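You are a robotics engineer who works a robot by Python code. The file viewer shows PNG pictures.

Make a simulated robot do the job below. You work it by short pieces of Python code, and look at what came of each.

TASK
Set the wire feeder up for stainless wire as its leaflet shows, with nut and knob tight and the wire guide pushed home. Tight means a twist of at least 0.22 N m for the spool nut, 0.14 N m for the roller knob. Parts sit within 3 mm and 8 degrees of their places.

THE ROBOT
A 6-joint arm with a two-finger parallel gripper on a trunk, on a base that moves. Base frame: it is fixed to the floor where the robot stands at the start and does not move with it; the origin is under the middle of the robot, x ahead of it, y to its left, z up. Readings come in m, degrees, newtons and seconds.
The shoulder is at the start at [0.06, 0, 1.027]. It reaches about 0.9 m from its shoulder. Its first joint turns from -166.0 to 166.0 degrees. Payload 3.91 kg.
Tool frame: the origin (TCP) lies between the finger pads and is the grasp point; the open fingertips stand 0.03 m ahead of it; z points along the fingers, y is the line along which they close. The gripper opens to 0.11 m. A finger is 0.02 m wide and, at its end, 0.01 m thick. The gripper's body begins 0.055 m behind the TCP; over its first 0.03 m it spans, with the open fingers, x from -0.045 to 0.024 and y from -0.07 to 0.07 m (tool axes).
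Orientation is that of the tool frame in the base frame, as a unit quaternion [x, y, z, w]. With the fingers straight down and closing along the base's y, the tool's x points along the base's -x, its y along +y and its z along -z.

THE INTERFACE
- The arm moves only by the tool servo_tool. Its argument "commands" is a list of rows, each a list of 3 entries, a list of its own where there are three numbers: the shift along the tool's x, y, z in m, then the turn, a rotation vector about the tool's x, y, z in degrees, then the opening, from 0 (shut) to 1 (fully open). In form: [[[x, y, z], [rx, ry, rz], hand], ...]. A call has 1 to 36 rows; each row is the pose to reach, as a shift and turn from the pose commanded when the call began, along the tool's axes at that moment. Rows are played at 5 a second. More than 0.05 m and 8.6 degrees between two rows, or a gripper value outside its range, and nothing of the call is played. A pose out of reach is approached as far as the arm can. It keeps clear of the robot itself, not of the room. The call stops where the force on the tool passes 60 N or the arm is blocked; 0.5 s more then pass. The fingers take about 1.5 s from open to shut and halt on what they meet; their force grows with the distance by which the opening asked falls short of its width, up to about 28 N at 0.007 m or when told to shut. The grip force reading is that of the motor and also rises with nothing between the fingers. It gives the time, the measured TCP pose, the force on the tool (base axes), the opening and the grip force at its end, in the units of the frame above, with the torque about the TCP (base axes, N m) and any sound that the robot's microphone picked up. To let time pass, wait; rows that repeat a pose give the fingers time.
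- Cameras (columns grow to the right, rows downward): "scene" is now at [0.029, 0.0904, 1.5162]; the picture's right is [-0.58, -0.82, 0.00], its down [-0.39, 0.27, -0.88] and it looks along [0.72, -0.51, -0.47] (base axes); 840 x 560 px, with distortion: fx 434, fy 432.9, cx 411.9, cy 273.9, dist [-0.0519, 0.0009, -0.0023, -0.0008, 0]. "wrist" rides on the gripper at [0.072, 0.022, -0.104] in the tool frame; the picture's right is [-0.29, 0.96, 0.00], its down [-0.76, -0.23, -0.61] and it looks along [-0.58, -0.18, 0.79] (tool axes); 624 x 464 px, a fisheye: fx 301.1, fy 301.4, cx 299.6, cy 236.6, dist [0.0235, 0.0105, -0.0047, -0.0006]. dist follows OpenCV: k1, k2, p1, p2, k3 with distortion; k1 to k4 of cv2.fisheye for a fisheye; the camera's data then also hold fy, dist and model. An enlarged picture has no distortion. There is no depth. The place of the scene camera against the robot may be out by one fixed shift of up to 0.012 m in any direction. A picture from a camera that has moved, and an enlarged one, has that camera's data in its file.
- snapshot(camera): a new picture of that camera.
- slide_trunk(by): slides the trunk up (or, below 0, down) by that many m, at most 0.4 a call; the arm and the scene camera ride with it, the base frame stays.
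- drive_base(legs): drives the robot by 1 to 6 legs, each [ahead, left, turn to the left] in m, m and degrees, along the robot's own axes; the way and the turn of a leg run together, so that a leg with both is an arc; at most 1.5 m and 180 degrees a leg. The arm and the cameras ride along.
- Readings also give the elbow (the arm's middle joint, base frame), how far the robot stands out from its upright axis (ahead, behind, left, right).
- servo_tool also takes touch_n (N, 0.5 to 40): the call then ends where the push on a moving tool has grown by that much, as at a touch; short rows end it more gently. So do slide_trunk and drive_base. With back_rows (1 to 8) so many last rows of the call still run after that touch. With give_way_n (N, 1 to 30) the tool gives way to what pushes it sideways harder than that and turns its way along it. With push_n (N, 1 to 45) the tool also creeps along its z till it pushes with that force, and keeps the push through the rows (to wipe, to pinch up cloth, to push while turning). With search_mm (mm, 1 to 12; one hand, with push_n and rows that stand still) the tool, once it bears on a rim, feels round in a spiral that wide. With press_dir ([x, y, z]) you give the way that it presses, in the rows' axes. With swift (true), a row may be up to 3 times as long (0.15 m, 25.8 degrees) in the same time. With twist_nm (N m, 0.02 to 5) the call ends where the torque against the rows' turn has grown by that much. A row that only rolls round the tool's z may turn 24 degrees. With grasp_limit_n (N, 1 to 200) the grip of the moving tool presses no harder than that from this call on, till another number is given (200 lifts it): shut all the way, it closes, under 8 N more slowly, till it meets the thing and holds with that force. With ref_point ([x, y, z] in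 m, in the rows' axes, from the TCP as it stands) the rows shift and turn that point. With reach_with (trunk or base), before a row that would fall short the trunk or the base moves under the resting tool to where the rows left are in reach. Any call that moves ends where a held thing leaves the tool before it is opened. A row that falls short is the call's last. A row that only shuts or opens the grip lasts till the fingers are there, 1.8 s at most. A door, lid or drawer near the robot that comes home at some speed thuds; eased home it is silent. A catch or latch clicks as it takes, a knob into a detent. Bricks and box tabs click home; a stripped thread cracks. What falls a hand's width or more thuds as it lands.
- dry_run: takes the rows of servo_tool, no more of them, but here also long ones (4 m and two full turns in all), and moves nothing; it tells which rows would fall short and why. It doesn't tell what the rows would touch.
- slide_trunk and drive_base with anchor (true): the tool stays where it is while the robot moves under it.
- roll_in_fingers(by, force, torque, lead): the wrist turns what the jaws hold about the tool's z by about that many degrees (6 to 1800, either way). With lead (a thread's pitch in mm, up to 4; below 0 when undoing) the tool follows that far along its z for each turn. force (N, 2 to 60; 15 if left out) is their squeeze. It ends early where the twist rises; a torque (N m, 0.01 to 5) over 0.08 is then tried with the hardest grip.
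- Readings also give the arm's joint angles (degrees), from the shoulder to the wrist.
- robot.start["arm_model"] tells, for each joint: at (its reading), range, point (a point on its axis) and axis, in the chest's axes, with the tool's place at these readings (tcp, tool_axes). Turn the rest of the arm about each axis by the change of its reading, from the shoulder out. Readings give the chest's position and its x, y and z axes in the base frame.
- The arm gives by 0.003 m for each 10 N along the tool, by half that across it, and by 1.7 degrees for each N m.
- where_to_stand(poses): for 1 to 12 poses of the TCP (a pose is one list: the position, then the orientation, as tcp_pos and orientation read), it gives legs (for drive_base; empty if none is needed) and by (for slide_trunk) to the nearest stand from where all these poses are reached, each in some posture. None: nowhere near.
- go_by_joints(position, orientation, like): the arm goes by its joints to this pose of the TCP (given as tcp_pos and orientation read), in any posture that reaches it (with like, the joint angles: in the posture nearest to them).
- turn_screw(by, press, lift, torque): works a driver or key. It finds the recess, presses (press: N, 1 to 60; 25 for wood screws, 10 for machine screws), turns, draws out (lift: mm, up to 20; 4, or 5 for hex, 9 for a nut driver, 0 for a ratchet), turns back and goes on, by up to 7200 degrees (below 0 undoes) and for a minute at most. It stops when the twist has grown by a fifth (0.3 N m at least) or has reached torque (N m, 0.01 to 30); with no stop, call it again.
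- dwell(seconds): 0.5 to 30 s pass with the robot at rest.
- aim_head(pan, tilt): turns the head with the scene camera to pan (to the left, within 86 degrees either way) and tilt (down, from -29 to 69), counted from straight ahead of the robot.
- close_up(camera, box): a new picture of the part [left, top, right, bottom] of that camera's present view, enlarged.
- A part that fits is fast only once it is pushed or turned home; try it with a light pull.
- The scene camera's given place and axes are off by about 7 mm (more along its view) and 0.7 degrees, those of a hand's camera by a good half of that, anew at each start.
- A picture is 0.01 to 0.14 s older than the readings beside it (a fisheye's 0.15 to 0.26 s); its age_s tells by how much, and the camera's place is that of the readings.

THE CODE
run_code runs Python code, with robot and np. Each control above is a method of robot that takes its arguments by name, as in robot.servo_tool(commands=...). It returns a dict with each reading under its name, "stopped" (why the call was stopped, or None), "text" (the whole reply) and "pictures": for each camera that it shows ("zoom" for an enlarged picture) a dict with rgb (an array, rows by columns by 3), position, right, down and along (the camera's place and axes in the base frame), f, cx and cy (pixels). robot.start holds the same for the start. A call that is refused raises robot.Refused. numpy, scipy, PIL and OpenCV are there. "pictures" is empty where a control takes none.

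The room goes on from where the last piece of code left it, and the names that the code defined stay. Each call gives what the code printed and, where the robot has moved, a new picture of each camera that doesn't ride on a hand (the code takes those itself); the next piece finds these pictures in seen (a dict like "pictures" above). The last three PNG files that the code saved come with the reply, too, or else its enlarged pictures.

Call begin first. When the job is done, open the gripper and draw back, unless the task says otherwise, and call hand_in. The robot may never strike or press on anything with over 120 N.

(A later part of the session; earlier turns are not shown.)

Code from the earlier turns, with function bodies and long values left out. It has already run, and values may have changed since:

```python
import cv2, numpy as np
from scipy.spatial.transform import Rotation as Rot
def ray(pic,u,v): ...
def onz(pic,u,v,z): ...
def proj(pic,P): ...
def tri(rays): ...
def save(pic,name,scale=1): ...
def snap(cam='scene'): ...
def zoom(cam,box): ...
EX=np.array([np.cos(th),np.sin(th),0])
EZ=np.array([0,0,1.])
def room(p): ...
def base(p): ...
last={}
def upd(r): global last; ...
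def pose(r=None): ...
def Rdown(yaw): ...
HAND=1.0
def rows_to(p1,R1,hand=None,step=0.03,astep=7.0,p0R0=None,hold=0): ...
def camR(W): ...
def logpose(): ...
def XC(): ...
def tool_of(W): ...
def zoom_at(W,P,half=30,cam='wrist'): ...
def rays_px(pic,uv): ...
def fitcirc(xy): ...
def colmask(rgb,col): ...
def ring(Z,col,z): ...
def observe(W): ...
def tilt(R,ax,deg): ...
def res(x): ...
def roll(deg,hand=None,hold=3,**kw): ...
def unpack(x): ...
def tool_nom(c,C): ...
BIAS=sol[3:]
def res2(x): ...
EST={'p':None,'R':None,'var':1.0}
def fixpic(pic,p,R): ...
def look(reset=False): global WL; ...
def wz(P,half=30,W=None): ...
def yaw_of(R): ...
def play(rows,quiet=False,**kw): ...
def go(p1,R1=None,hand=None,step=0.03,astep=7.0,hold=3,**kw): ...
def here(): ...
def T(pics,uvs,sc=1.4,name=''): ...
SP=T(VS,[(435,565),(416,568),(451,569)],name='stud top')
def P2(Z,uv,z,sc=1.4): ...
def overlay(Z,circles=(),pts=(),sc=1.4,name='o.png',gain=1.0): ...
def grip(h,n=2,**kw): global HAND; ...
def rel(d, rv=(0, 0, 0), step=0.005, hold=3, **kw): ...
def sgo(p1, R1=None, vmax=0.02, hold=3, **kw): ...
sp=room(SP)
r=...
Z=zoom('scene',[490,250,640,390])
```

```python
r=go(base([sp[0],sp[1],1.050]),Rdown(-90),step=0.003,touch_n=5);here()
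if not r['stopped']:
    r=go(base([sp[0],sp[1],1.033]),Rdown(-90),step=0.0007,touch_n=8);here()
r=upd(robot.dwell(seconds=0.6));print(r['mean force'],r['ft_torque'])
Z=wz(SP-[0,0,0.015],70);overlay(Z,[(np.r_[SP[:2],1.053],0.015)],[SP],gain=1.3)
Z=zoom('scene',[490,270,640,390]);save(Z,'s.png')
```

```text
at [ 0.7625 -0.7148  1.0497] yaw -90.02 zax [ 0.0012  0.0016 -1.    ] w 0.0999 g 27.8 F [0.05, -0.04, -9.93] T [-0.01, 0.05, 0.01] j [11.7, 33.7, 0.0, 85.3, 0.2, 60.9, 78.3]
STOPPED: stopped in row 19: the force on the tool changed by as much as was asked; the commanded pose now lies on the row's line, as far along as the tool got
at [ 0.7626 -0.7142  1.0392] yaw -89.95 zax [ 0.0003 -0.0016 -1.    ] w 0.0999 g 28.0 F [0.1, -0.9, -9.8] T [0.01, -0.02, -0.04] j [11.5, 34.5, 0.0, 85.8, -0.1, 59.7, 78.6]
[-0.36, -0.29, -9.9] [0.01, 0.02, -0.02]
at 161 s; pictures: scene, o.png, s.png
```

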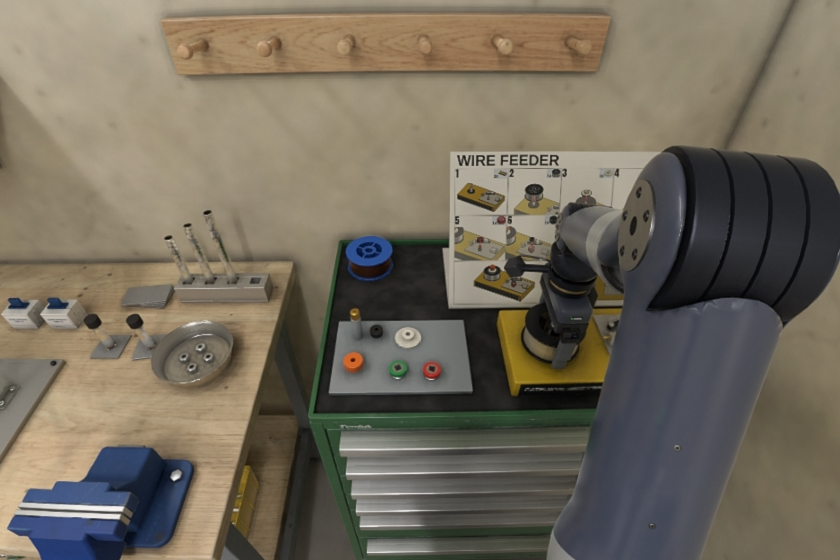

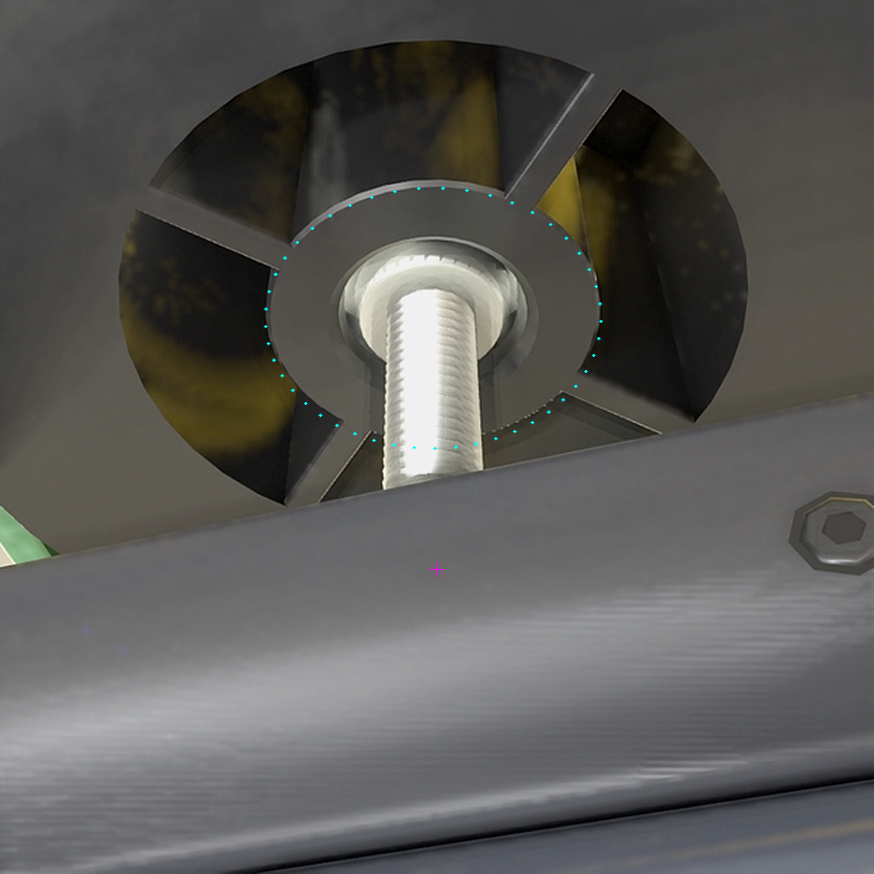

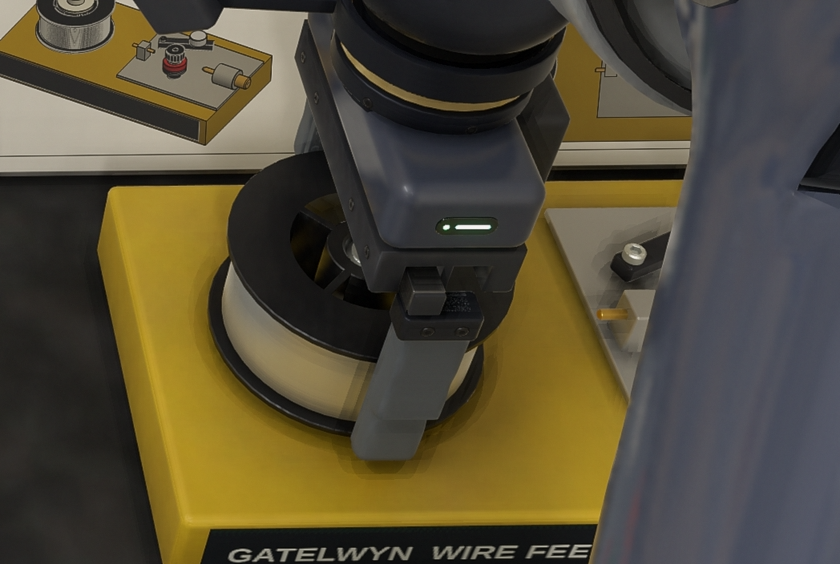

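```python
for i in range(4):
    r=rel([0,0,-0.001],step=0.0005);here()
    if r['mean force'][2]>-3: break
if r['mean force'][2]>-4:
    r=grip(1.0,3);here()
    sgo(base([sp[0],sp[1],1.14]),Rdown(-90),vmax=0.012);here()
Z=wz(SP-[0,0,0.028],110);overlay(Z,[(np.r_[SP[:2],1.052],0.015),(np.r_[SP[:2],1.052],0.05)],[SP],gain=1.3);ZS=Z
```

```text
at [ 0.7627 -0.7143  1.0387] yaw -90.01 zax [ 0.0015 -0.0015 -1.    ] w 0.0999 g 28.0 F [-0.61, -1.06, -5.96] T [-0.05, 0.04, 0.02] j [11.5, 34.5, 0.0, 85.8, -0.1, 59.5, 78.7]
at [ 0.7626 -0.7143  1.0383] yaw -90.03 zax [ 0.0019 -0.0016 -1.    ] w 0.0999 g 27.7 F [1.86, 0.0, -1.31] T [0.09, 0.11, -0.04] j [11.5, 34.5, 0.0, 85.9, -0.1, 59.5, 78.7]
(reset by [-0.8461  0.5399  2.5588] 0.16 )
at [ 0.7617 -0.7137  1.0409] yaw -89.99 zax [-0.0005 -0.0027 -1.    ] w 0.11 g 0.1 F [-0.1, -0.27, -2.05] T [0.01, -0.01, 0.01] j [11.5, 34.5, 0.0, 85.8, -0.1, 59.7, 78.7]
(reset by [ 0.2705 -0.4957 -3.2003] 0.12 )
at [ 0.7629 -0.7154  1.1368] yaw -90.03 zax [ 0.0004 -0.002  -1.    ] w 0.11 g 0.2 F [0.63, -0.04, 0.22] T [-0.01, 0.01, 0.01] j [11.7, 27.5, 0.0, 78.1, -0.1, 74.4, 78.5]
at 168 s; pictures: scene, o.png
```

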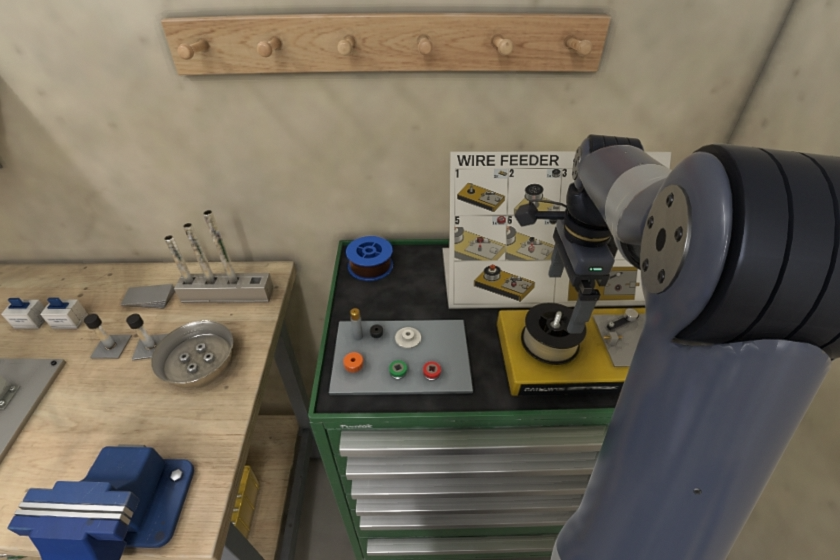

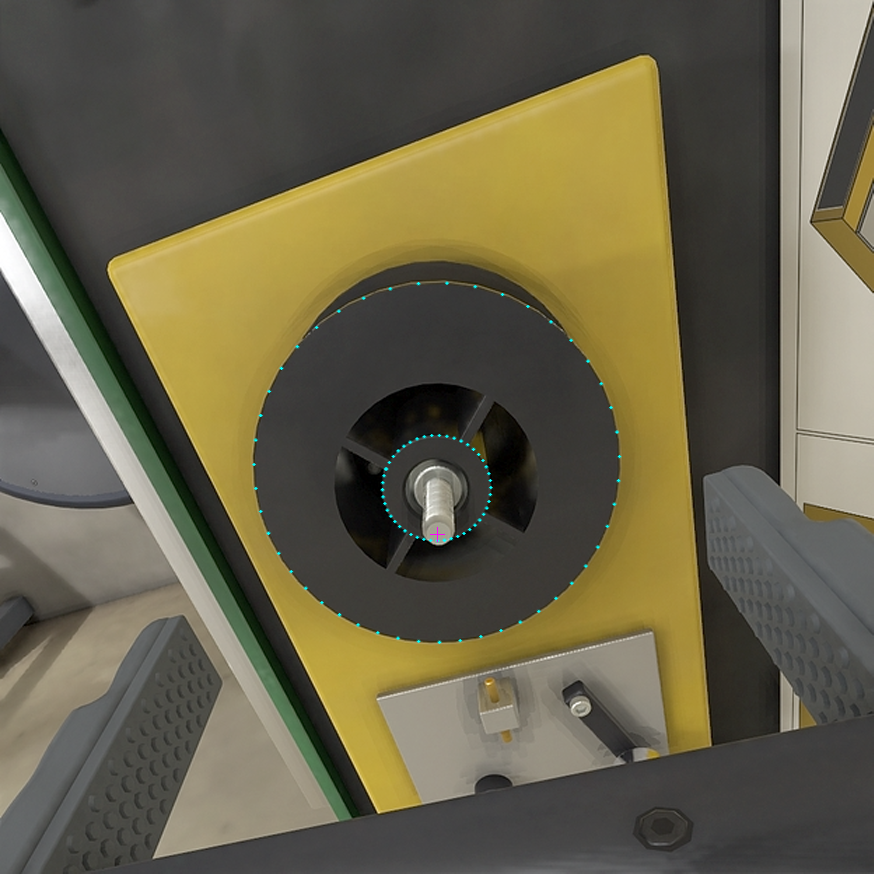

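```python
sgo(base([0.76,-0.58,1.16]),Rdown(-80),vmax=0.035)
WA=base([0.805,-0.468,0.975]);KN=base([0.815,-0.41,0.985]);GU=base([0.813,-0.377,1.03])
VW=[];VK=[];VG=[]
for p,y in [([0.80,-0.44,1.11],-85),([0.78,-0.44,1.11],0),([0.80,-0.46,1.11],80)]:
    sgo(base(p),Rdown(y),vmax=0.035);here()
    VW.append(wz(WA,45));VK.append(wz(KN,36));VG.append(wz(GU-[0,0,0.02],60))
for i,Z in enumerate(VW): save(Z,'z%d.png'%i,1.4)
```

```text
(reset by [ 1.2725  1.4295 -1.1508] 0.21 )
at [ 0.8013 -0.4386  1.1088] yaw -84.85 zax [-0.001  -0.0022 -1.    ] w 0.11 g 0.2 F [0.04, 0.0, 0.01] T [-0.01, 0.02, -0.02] j [-20.6, 38.3, 0.0, 66.1, -0.2, 75.6, 105.6]
(reset by [ 0.4418 -1.6891  1.9343] 0.4 )
at [ 0.7804 -0.4417  1.1119] yaw -0.39 zax [-0.0014 -0.0003 -1.    ] w 0.11 g 0.0 F [-0.18, -0.1, -0.08] T [-0.01, -0.01, 0.01] j [-21.1, 35.1, 0.0, 71.1, 0.1, 73.8, 21.5]
at [ 0.7993 -0.4595  1.1095] yaw 80.04 zax [ 0.002   0.0009 -1.    ] w 0.11 g 0.1 F [-0.19, -0.27, -0.3] T [-0.01, -0.01, -0.02] j [-18.5, 36.9, 0.0, 68.7, 0.0, 74.2, -61.5]
at 182 s; pictures: scene, z0.png, z1.png, z2.png
```

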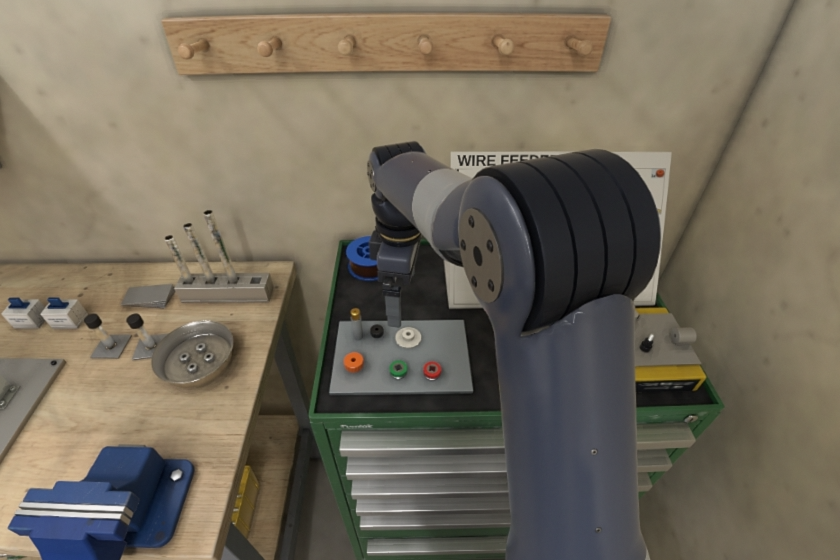

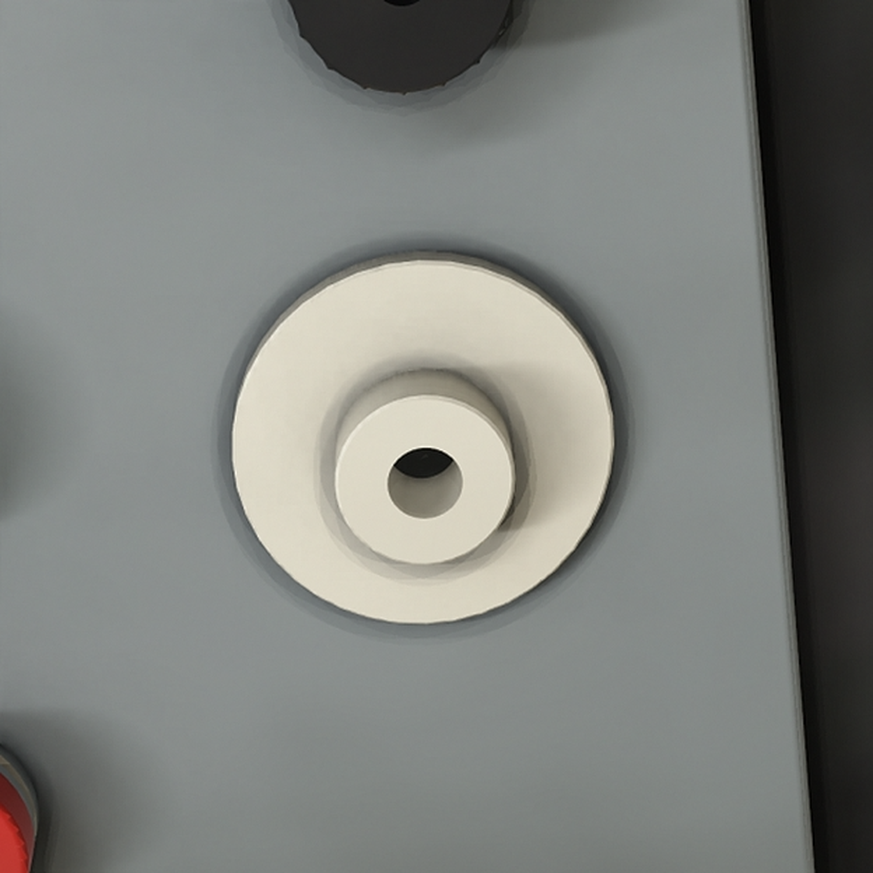

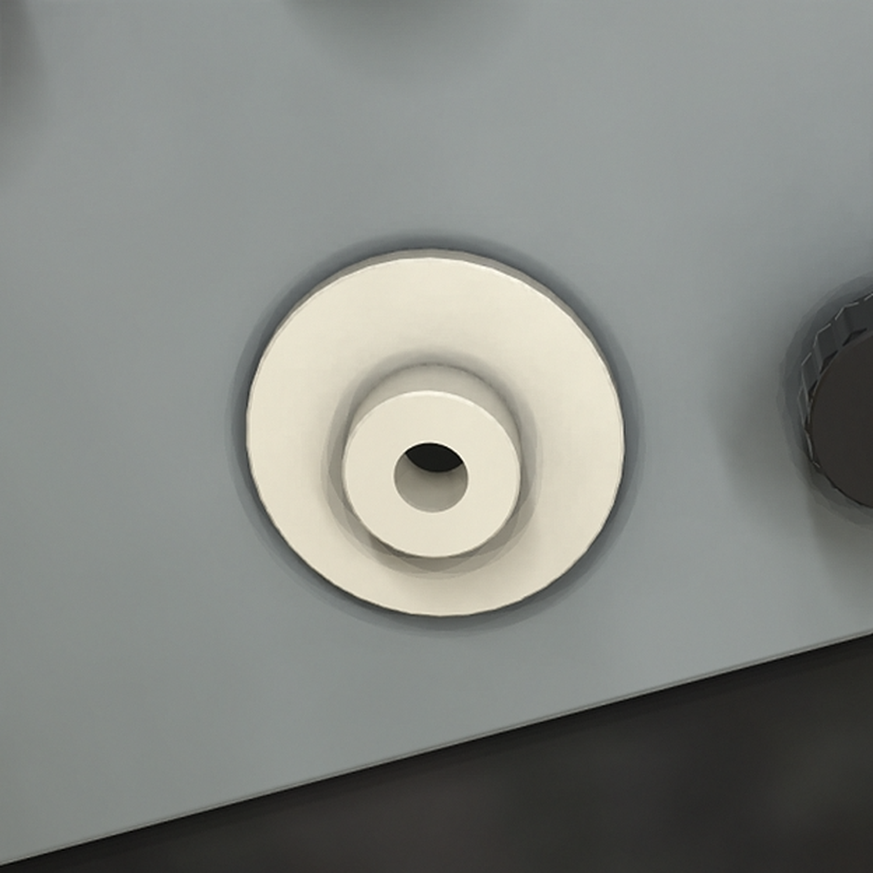

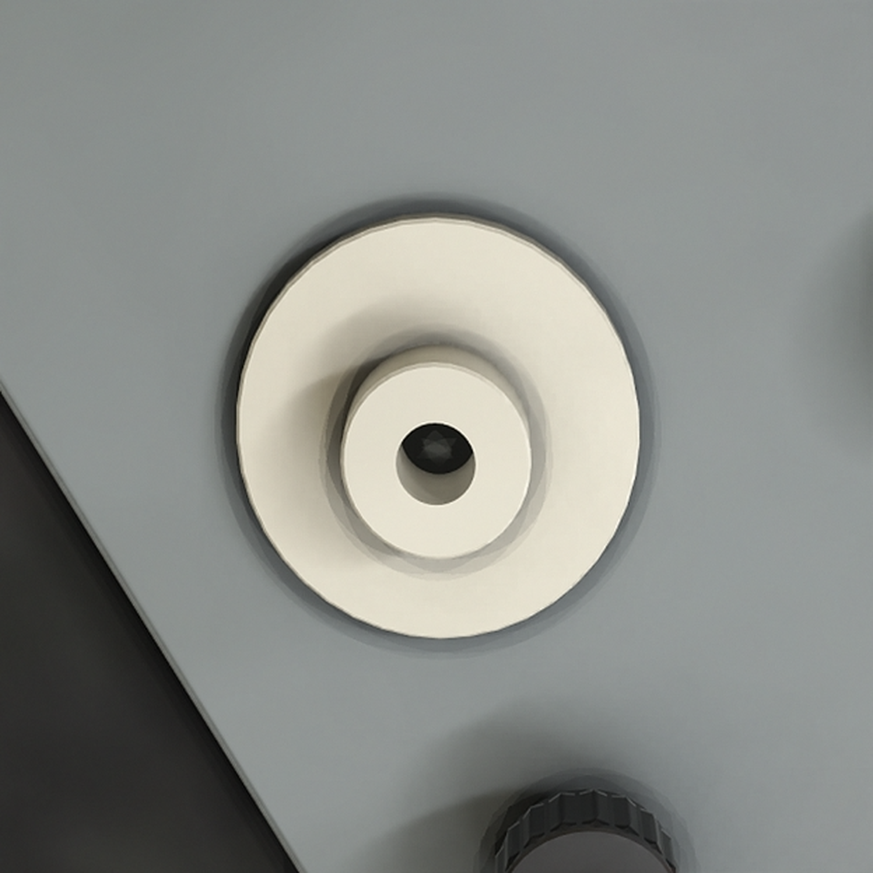

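```python
from scipy.ndimage import map_coordinates, gaussian_filter
def edge_circle(Z,c0,r0,win=0.0008,n=EZ,sign=0,arc=(0,360),iters=2,chan=None,minfrac=0.25):
    # refine a circle lying in the plane through c0 with normal n; arc in room degrees for level circles
    g=np.asarray(Z['rgb'],float); g=g.mean(2) if chan is None else g@np.array(chan,float)
    g=gaussian_filter(g,0.8); n=np.array(n,float);c=np.array(c0,float);r=r0
    e1=EX-n*(EX@n);e1/=np.linalg.norm(e1);e2=np.cross(n,e1)
    a=np.radians(np.linspace(arc[0],arc[1],120,endpoint=False));D=np.cos(a)[:,None]*e1+np.sin(a)[:,None]*e2
    for it in range(iters):
        t=np.linspace(-win,win,61);Pts=c+D[:,None,:]*(r+t)[None,:,None]
        uv=proj(Z,Pts.reshape(-1,3));I=map_coordinates(g,[uv[:,1],uv[:,0]],order=1,mode='nearest').reshape(len(a),-1)
        G=np.gradient(I,axis=1);G=np.abs(G) if sign==0 else G*sign
        k=G[:,1:-1].argmax(1)+1;st=G[np.arange(len(a)),k];ok=st>minfrac*np.median(st)
        q=np.stack([np.cos(a),np.sin(a)],1)*(r+t[k])[:,None]
        cc,r,e=fitcirc(q[ok]);c=c+cc[0]*e1+cc[1]*e2;win=max(win*0.5,0.0003)
    return c,r,e
def multi(pics,c0,r0,name='',**kw):
    c=np.array(c0)
    for it in range(2):
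        fs=[edge_circle(Z,c,r0,**kw) for Z in pics]
        c,e=tri([(np.array(Z['position']),(f[0]-Z['position'])/np.linalg.norm(f[0]-Z['position'])) for Z,f in zip(pics,fs)])
    print(name,room(c),'res',np.round(np.array(e)*1000,2),'r',[round(f[1]*1000,2) for f in fs],'fit',[round(f[2]*1000,3) for f in fs]);return c
WA=T(VW,[(425,483),(431,477),(436,464)],name='washer hole')
WA=multi(VW,WA,0.0042,'hole',sign=1,win=0.001)
multi(VW,WA,0.01,'boss',sign=-1,win=0.001)
WF=multi(VW,WA-[0,0,0.009],0.022,'flange',sign=-1,win=0.0015)
for i,Z in enumerate(VK): overlay(Z,name='z%d.png'%i,gain=1.3)
```

```text
washer hole [ 0.8044 -0.4693  0.9804] [0.91 0.81 0.11]
hole [ 0.8044 -0.4693  0.9806] res [0.94 0.82 0.14] r [np.float64(4.55), np.float64(4.58), np.float64(4.58)] fit [0.029, 0.033, 0.028]
boss [ 0.8043 -0.4692  0.9802] res [0.93 0.85 0.09] r [np.float64(10.83), np.float64(10.93), np.float64(10.85)] fit [0.054, 0.062, 0.07]
flange [ 0.8044 -0.4693  0.971 ] res [0.92 0.78 0.15] r [np.float64(23.82), np.float64(23.94), np.float64(24.0)] fit [0.045, 0.066, 0.039]
at 182 s; pictures: z0.png, z1.png, z2.png
```

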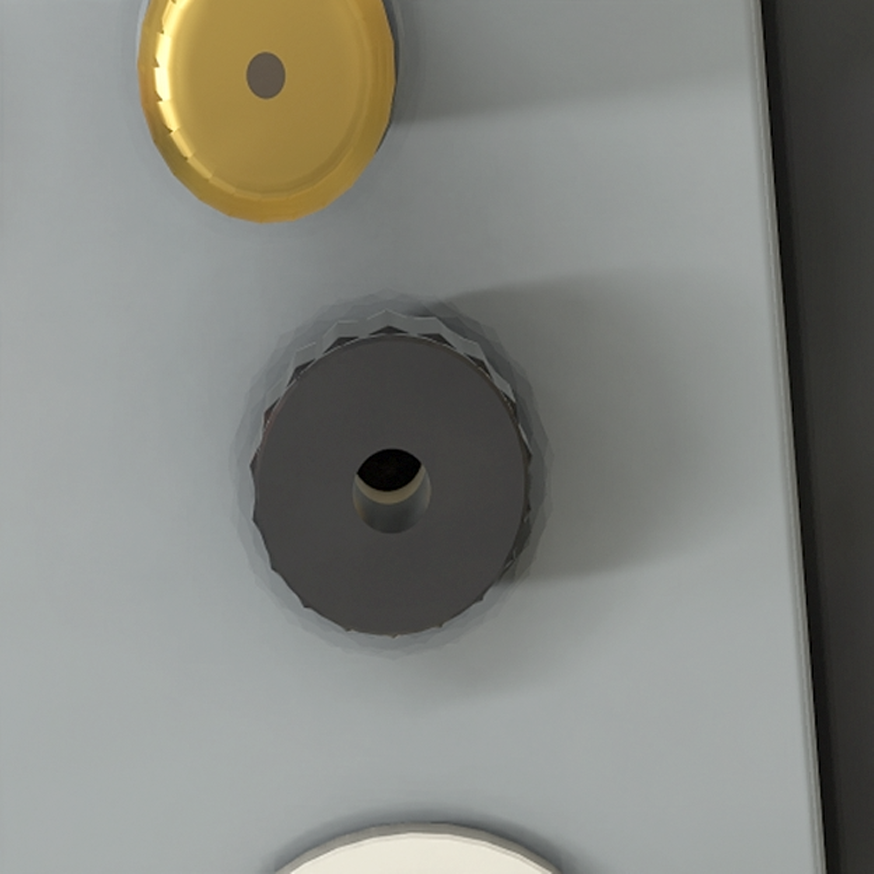

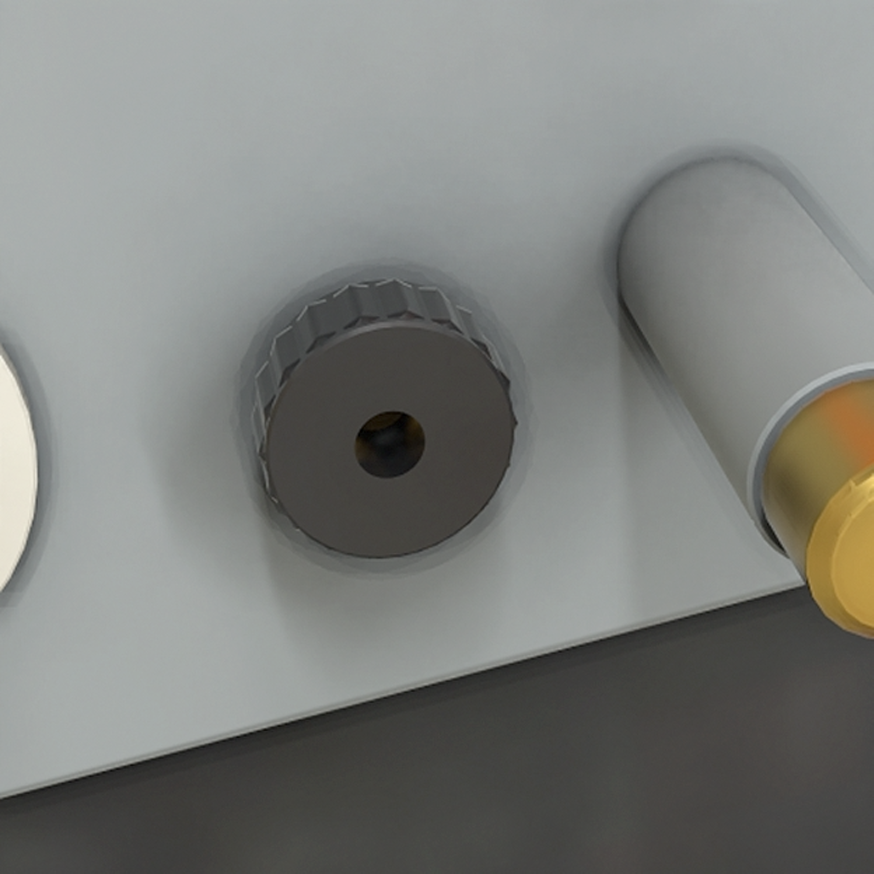

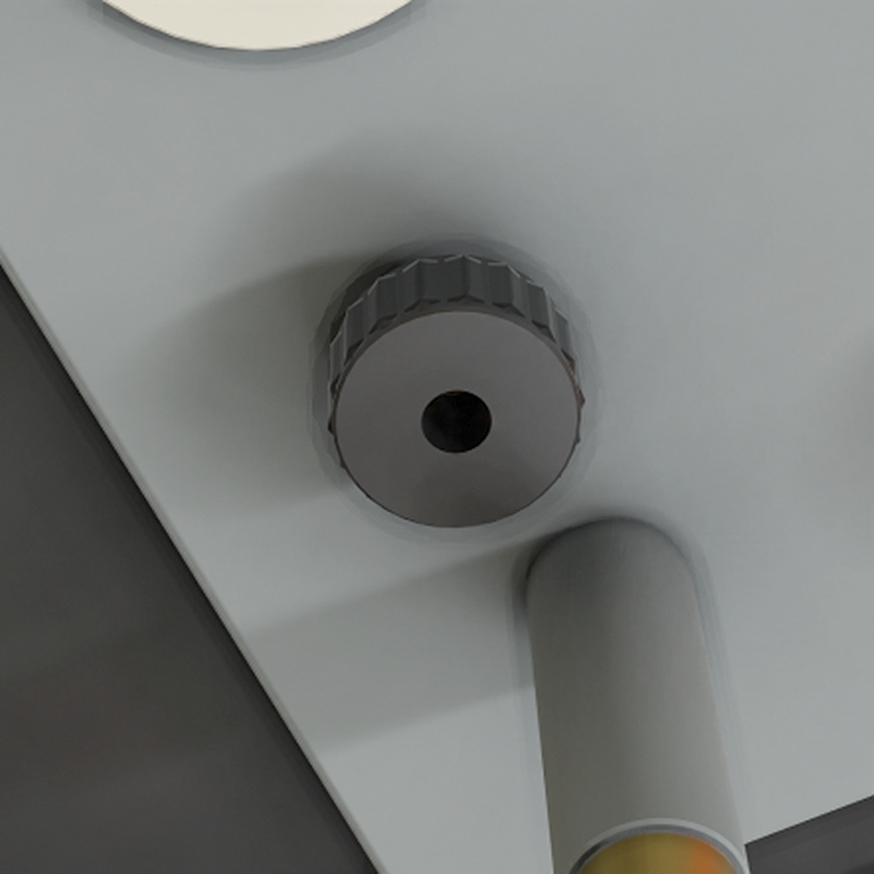

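```python
KN=T(VK,[(392,491),(390,444),(457,422)],name='knob')
def look(reset=False):
    W=snap('wrist');pc,Rc=tool_nom(np.array(W['position']),camR(W));pt,Rt=pose()
    pm=(pc+pt+BIAS)/2;Rm=Rot.from_matrix([Rc,Rt]).mean([2,1]).as_matrix()
    mv=0.0006**2
    if reset or EST['p'] is None or np.linalg.norm(pm-EST['p'])>0.0036 or Rot.from_matrix(Rm@EST['R'].T).magnitude()>np.radians(1.0):
        if EST['p'] is not None and not reset: print('(reset by',room(pm-EST['p'])*1000,np.round(np.degrees(Rot.from_matrix(Rm@EST['R'].T).magnitude()),2),')')
        EST.update(p=pm,R=Rm,var=mv)
    elif EST.get('fresh',True):
        k=EST['var']/(EST['var']+mv);EST['inn']=room(pm-EST['p'])*1000
        EST['p']=EST['p']+k*(pm-EST['p']);EST['var']*=(1-k)
        EST['R']=Rot.from_rotvec(0.6*Rot.from_matrix(Rm@EST['R'].T).as_rotvec()).as_matrix()@EST['R']
    EST['fresh']=False
    global WL
    WL=fixpic(W,EST['p'],EST['R']);return WL
def intool(P): return EST['R'].T@(np.array(P)-EST['p'])
HAND=0.38
w=room(WA)
sgo(base([w[0],w[1],1.09]),Rdown(0),vmax=0.03);here()
VW2=[wz(WA,45)]
sgo(base([w[0],w[1],1.025]),Rdown(0),vmax=0.012);here()
VW2.append(wz(WA,60))
for Z in VW+VW2:
    for z in (0.978,0.980):
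        P=onz(Z,*proj(Z,WA)[0],z)
        c,r_,e=edge_circle(Z,P,0.0045,sign=1,win=0.002,iters=3);print(z,room(c),round(r_*1000,3),round(e*1000,3),end=' | ')
    print()
overlay(VW2[-1],[(np.r_[EST['p'][:2],0.979],0.0045)])
```

```text
knob [ 0.8118 -0.4114  0.986 ] [0.7  0.64 0.11]
at [ 0.8044 -0.4694  1.0899] yaw 0.22 zax [-0.001  0.    -1.   ] w 0.0424 g 0.1 F [0.27, 0.08, 0.07] T [0.01, -0.01, -0.06] j [-17.3, 38.5, 0.0, 69.6, 0.1, 72.0, 16.9]
at [ 0.8042 -0.4695  1.0251] yaw -0.05 zax [-0.0019 -0.001  -1.    ] w 0.0424 g 0.0 F [0.08, 0.25, -0.22] T [-0.02, 0.05, 0.05] j [-17.2, 43.2, 0.0, 73.8, 0.0, 63.1, 17.4]
0.978 [ 0.8038 -0.4696  0.978 ] 4.597 0.028 | 0.98 [ 0.8039 -0.4687  0.98  ] 4.558 0.027 | 
0.978 [ 0.806  -0.4705  0.978 ] 4.628 0.034 | 0.98 [ 0.8052 -0.4701  0.98  ] 4.588 0.033 | 
0.978 [ 0.8049 -0.4687  0.978 ] 4.625 0.026 | 0.98 [ 0.8046 -0.4692  0.98  ] 4.586 0.026 | 
0.978 [ 0.8056 -0.4701  0.978 ] 4.639 0.034 | 0.98 [ 0.805  -0.4699  0.98  ] 4.597 0.032 | 
0.978 [ 0.8057 -0.4697  0.978 ] 4.665 0.032 | 0.98 [ 0.8048 -0.4695  0.98  ] 4.601 0.03 |
at 189 s; pictures: scene, o.png
```

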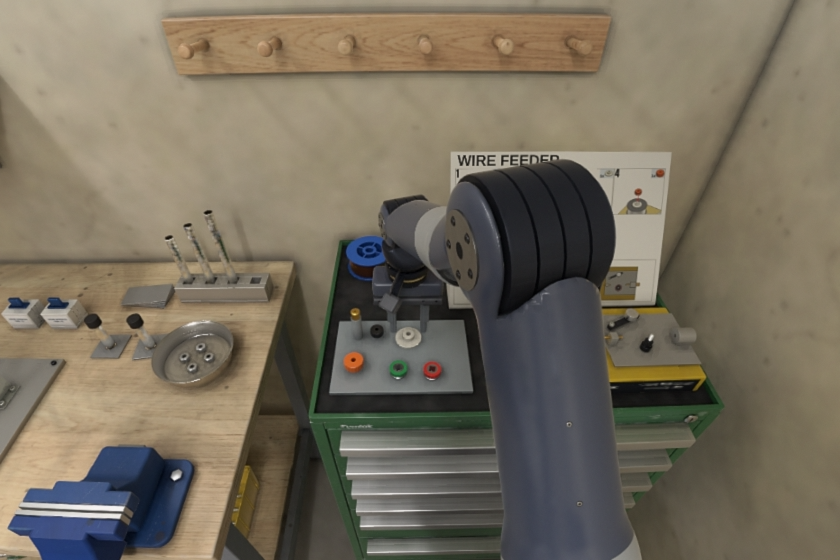

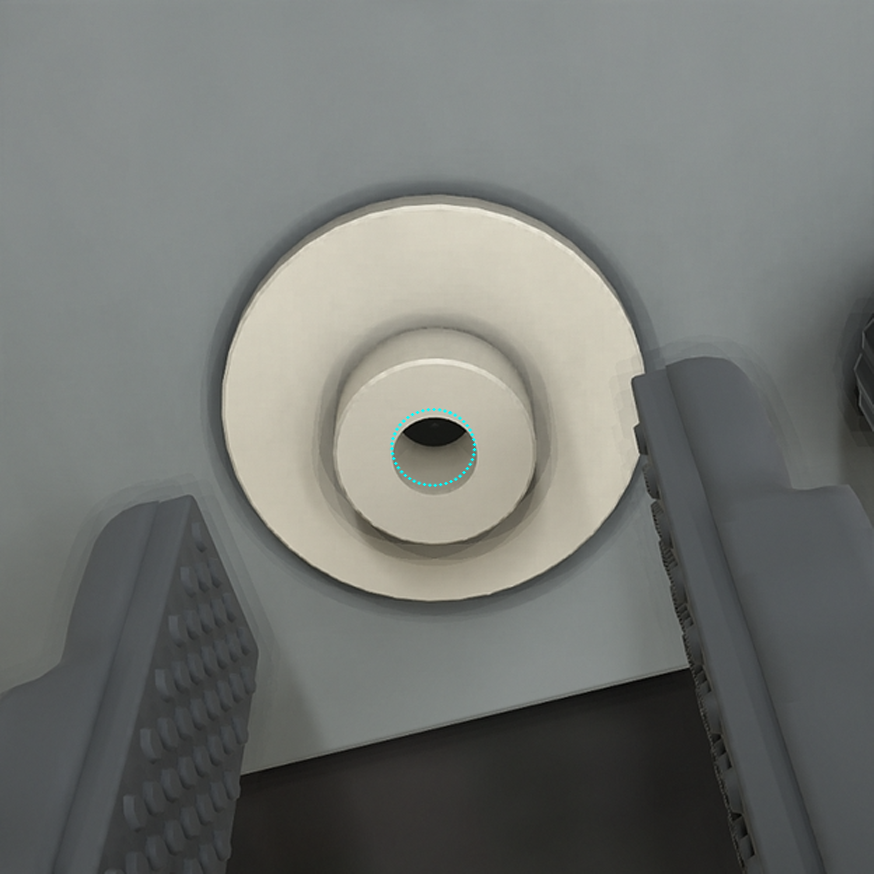

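```python
HAND=0.30
w=np.array([0.8047,-0.4695])
r=go(base([*w,1.006]),Rdown(0),step=0.004,touch_n=3);here()
if not r['stopped']:
    r=go(base([*w,0.996]),Rdown(0),step=0.0005,touch_n=2.5);here()
Z=wz(WA,60);c,r_,e=edge_circle(Z,base([*w,0.980]),0.0046,sign=1,win=0.002,iters=3);print(intool(c),r_,e)
overlay(Z,[(np.r_[EST['p'][:2],0.980],0.0046)])
```

```text
at [ 0.8049 -0.4695  1.0058] yaw -0.03 zax [ 0.0028 -0.001  -1.    ] w 0.0333 g 0.1 F [0.15, -0.21, 0.12] T [-0.02, -0.02, -0.02] j [-17.3, 44.9, 0.0, 74.7, -0.2, 60.1, 17.5]
STOPPED: stopped in row 14: the force on the tool changed by as much as was asked; the commanded pose now lies on the row's line, as far along as the tool got
at [ 0.8041 -0.469   1.0007] yaw -0.06 zax [ 0.0048 -0.0014 -1.    ] w 0.0333 g 0.1 F [-0.4, 0.0, -0.4] T [-0.03, 0.02, 0.01] j [-17.3, 45.2, 0.0, 75.0, -0.1, 59.5, 17.5]
[ 0.0007 -0.0002  0.0207] 0.004584245223368836 2.4464304382043e-05
at 194 s; pictures: scene, o.png
```

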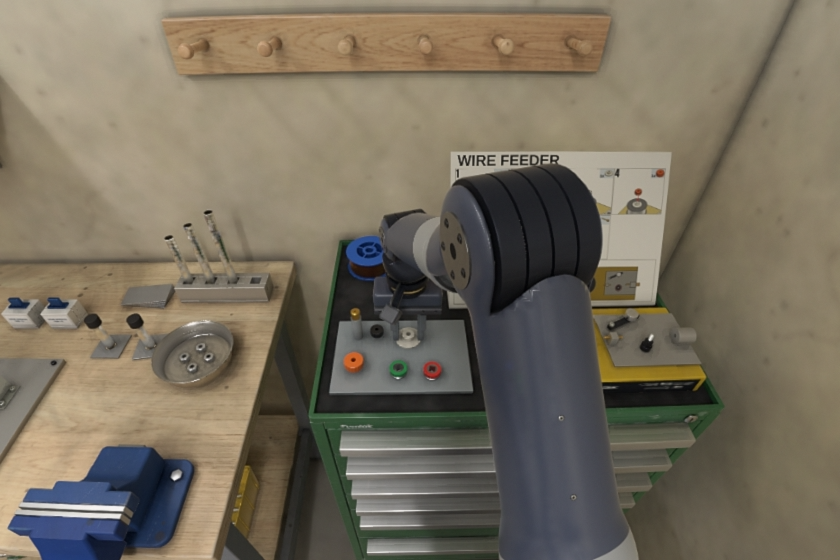

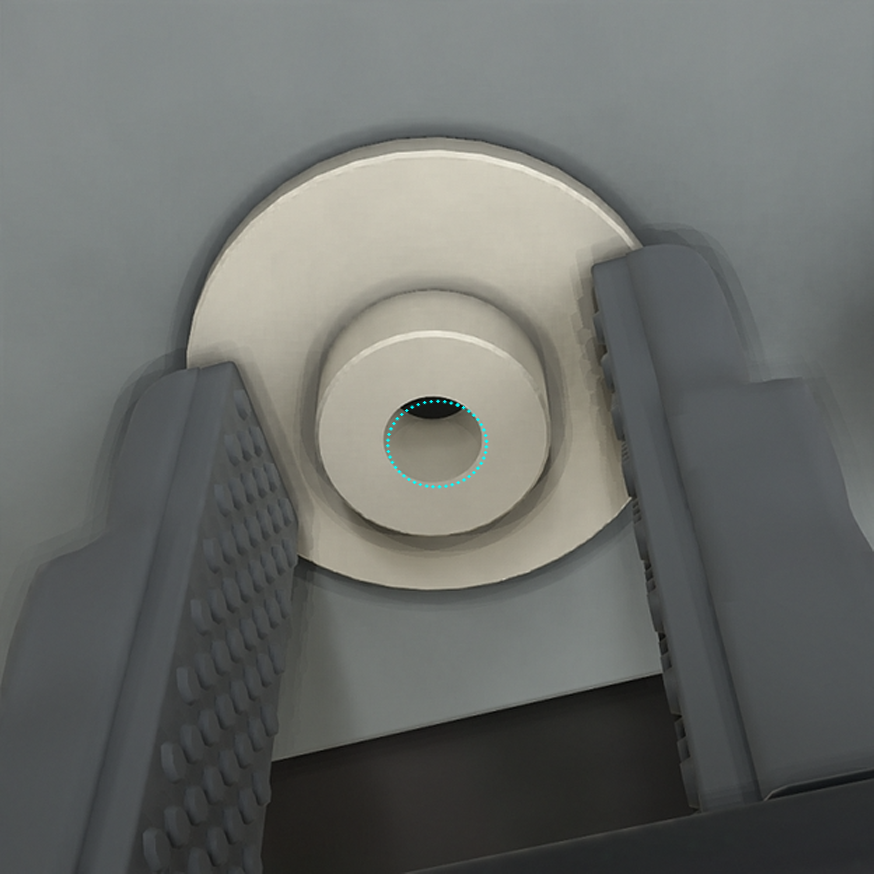

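```python
rel([0,0,0.0007],step=0.001)
r=grip(0.0,3,grasp_limit_n=20);here()
rel([0,0,0.04],step=0.006);here()
def inhand(zt,r0,sign,half=50,win=0.0015,**kw):
    p,R=EST['p'],EST['R'];c0=p+R[:,2]*zt;Z=wz(c0,half)
    c,r_,e=edge_circle(Z,c0,r0,n=-R[:,2],sign=sign,win=win,iters=3,**kw)
    return intool(c),r_,e,Z,c
q,r_,e,Z,c=inhand(0.0207,0.0046,1);print(q,r_,e);ZWH=Z
overlay(Z,[(c,r_)])
print(inhand(0.0300,0.024,-1,half=70,arc=(130,230))[:3])
```

```text
at [ 0.8046 -0.4694  1.0013] yaw -0.05 zax [ 0.0017  0.0014 -1.    ] w 0.021 g 15.0 F [-0.06, 0.0, -0.1] T [0.01, 0.01, -0.02] j [-17.2, 45.3, 0.0, 74.7, 0.2, 59.8, 17.2]
at [ 0.8046 -0.4693  1.0413] yaw -0.07 zax [ 0.0006  0.0024 -1.    ] w 0.021 g 15.3 F [-0.13, 0.39, -0.36] T [0.02, 0.01, 0.0] j [-17.2, 41.9, 0.0, 73.0, 0.2, 65.0, 17.2]
[0.0006 0.0001 0.0207] 0.004570386769386591 2.7146537407355474e-05
(array([0.0024, 0.0005, 0.03  ]), np.float64(0.023260197227761757), 4.3962812942179926e-05)
at 199 s; pictures: scene, o.png
```

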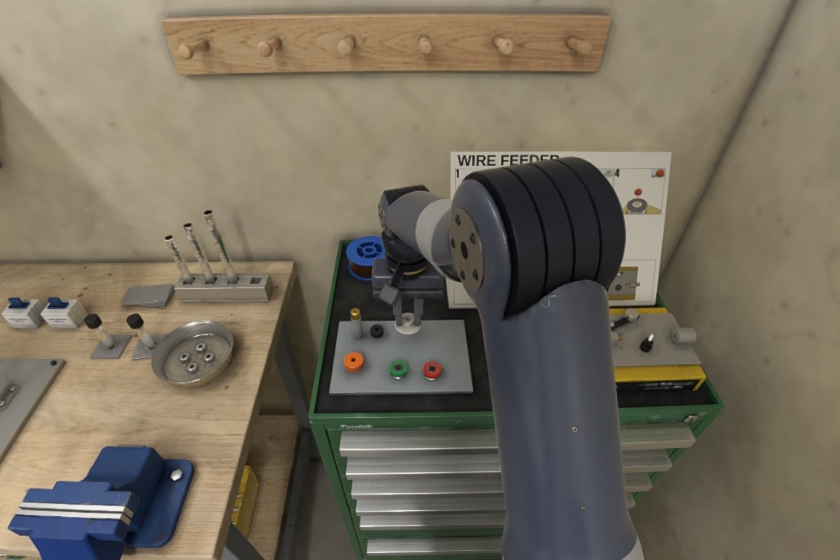

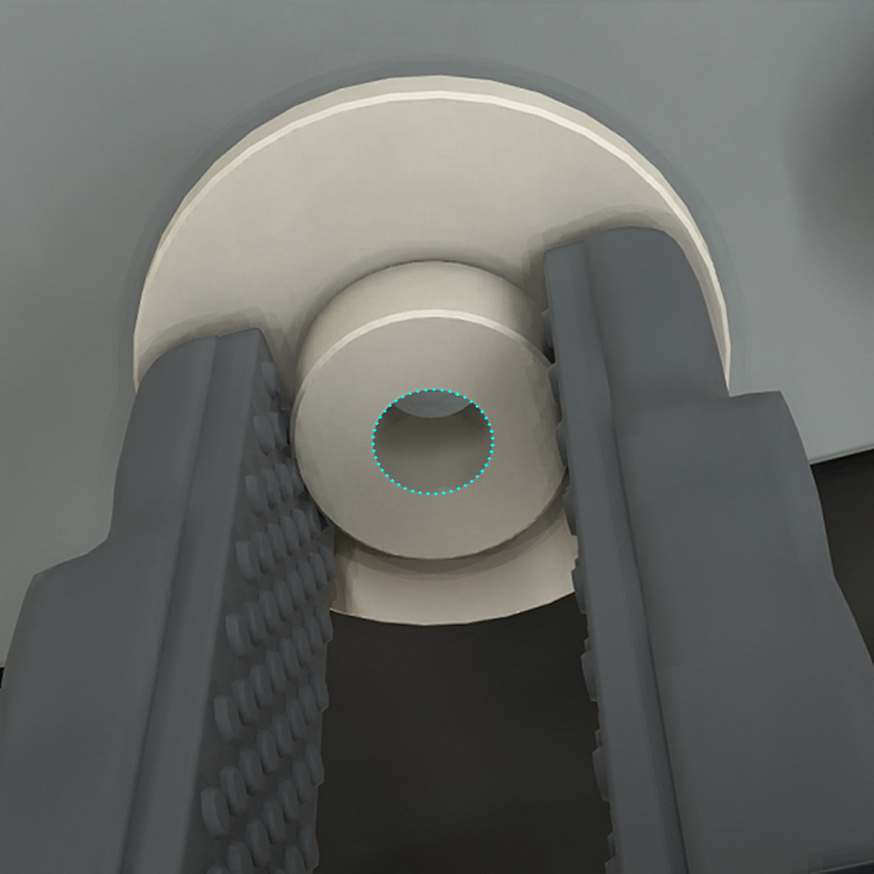

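```python
sgo(base([0.80,-0.48,1.14]),Rdown(0),vmax=0.025)
sgo(base([sp[0]+0.035,sp[1],1.14]),Rdown(0),vmax=0.03)
sgo(base([sp[0]+0.03,sp[1],1.122]),Rdown(0),vmax=0.008);here()
Z=wz(SP,40);c,r_,e=edge_circle(Z,SP,0.003,win=0.0006);print(room(c),r_,e)
overlay(Z,[(SP,0.003),(np.r_[SP[:2],1.052],0.015)],[SP])
print(inhand(0.0213,0.0046,1)[:3])
```

```text
at [ 0.7925 -0.7148  1.1222] yaw 0.00 zax [-0.0004 -0.0018 -1.    ] w 0.021 g 14.7 F [-0.36, -0.01, 0.01] T [-0.01, 0.03, -0.02] j [10.8, 32.5, 0.0, 73.1, -0.1, 74.3, -10.7]
[ 0.7626 -0.7151  1.0807] 0.0033011390114784296 8.09520985654637e-05
(array([ 0.0003, -0.    ,  0.0213]), np.float64(0.004585498505783003), 3.715334410963083e-05)
at 205 s; pictures: scene, o.png
```

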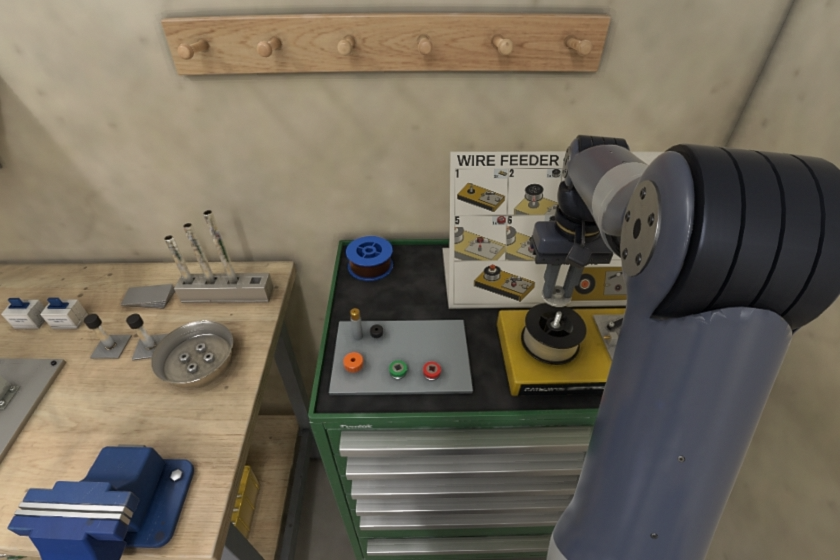

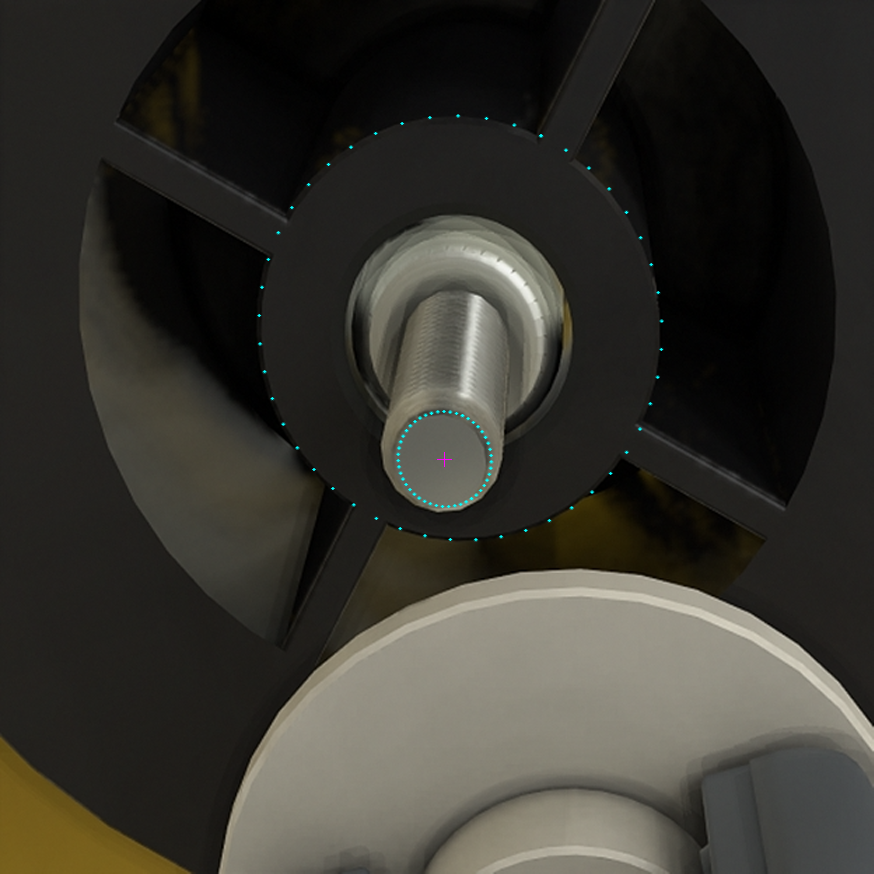

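```python
tgt=[0.7629,-0.7150]
sgo(base([*tgt,1.121]),Rdown(0),vmax=0.008);here()
r=go(base([*tgt,1.106]),Rdown(0),step=0.0008,touch_n=3);here()
q,r_,e,Z,c=inhand(0.0213,0.0046,1);print(q,r_,e);overlay(Z,[],[SP])
```

```text
at [ 0.7631 -0.7153  1.1211] yaw -0.00 zax [-0.0003  0.0027 -1.    ] w 0.021 g 15.3 F [-0.38, -0.03, -0.29] T [0.01, 0.0, 0.0] j [11.9, 28.5, 0.0, 79.3, 0.3, 72.2, -11.9]
at [ 0.763  -0.7151  1.1059] yaw -0.02 zax [-0.0004  0.0027 -1.    ] w 0.021 g 15.7 F [0.07, -0.18, -0.1] T [-0.04, -0.02, -0.01] j [11.8, 29.5, 0.0, 80.7, 0.3, 69.8, -11.8]
[ 0.0003 -0.      0.0213] 0.004564148038079257 6.233335040383407e-05
at 212 s; pictures: scene, o.png
```

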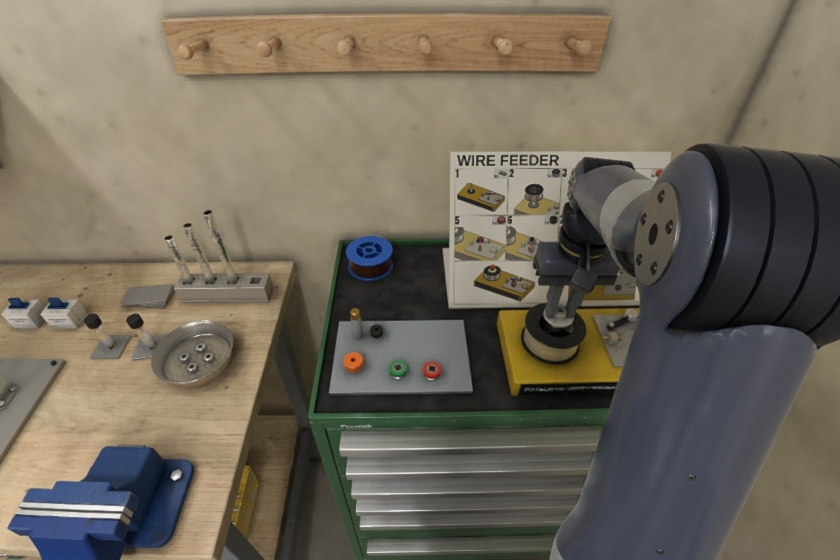

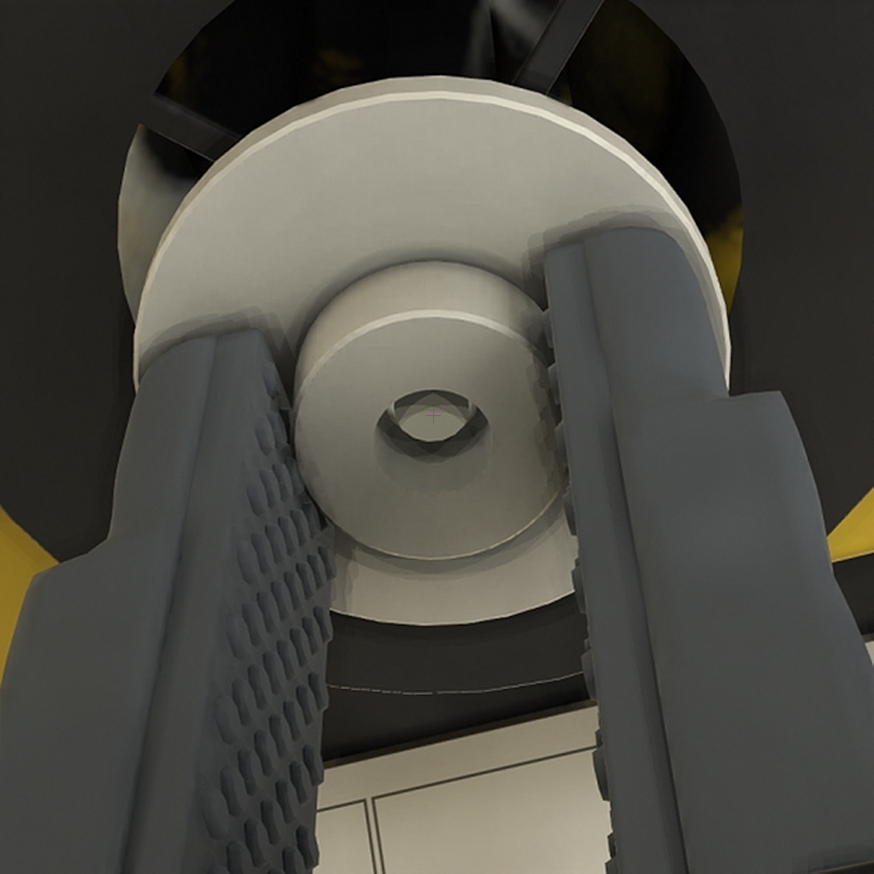

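```python
r=go(base([*tgt,1.082]),Rdown(0),step=0.0009,touch_n=3);here()
zt=EST['p'][2]
if zt<1.090:
    grip(0.4,2);here()
    sgo(base([*tgt,1.14]),Rdown(0),vmax=0.012);here()
Z=wz(SP-[0,0,0.015],50);overlay(Z,[(np.r_[SP[:2],1.0665],0.011),(np.r_[SP[:2],1.056],0.024)],[SP])
Z=zoom('scene',[505,285,605,365]);save(Z,'s.png')
```

```text
STOPPED: stopped in row 24: the force on the tool changed by as much as was asked; the commanded pose now lies on the row's line, as far along as the tool got
at [ 0.7639 -0.7162  1.0873] yaw 0.04 zax [ 0.0008 -0.0045 -1.    ] w 0.021 g 16.0 F [0.6, -0.3, 1.6] T [0.02, -0.02, -0.02] j [11.6, 30.7, 0.0, 82.4, -0.2, 66.8, -11.4]
at [ 0.7638 -0.716   1.087 ] yaw 0.05 zax [ 0.0004 -0.0045 -1.    ] w 0.0443 g 0.0 F [0.19, -0.07, 0.7] T [0.02, 0.02, 0.01] j [11.6, 30.7, 0.0, 82.4, -0.2, 66.8, -11.4]
at [ 0.7628 -0.7146  1.1401] yaw -0.01 zax [ 0.      0.0033 -1.    ] w 0.0443 g 0.0 F [-0.06, -0.06, -0.01] T [0.03, -0.01, 0.0] j [11.7, 27.2, 0.0, 77.7, 0.3, 75.1, -11.7]
at 220 s; pictures: scene, o.png, s.png
```

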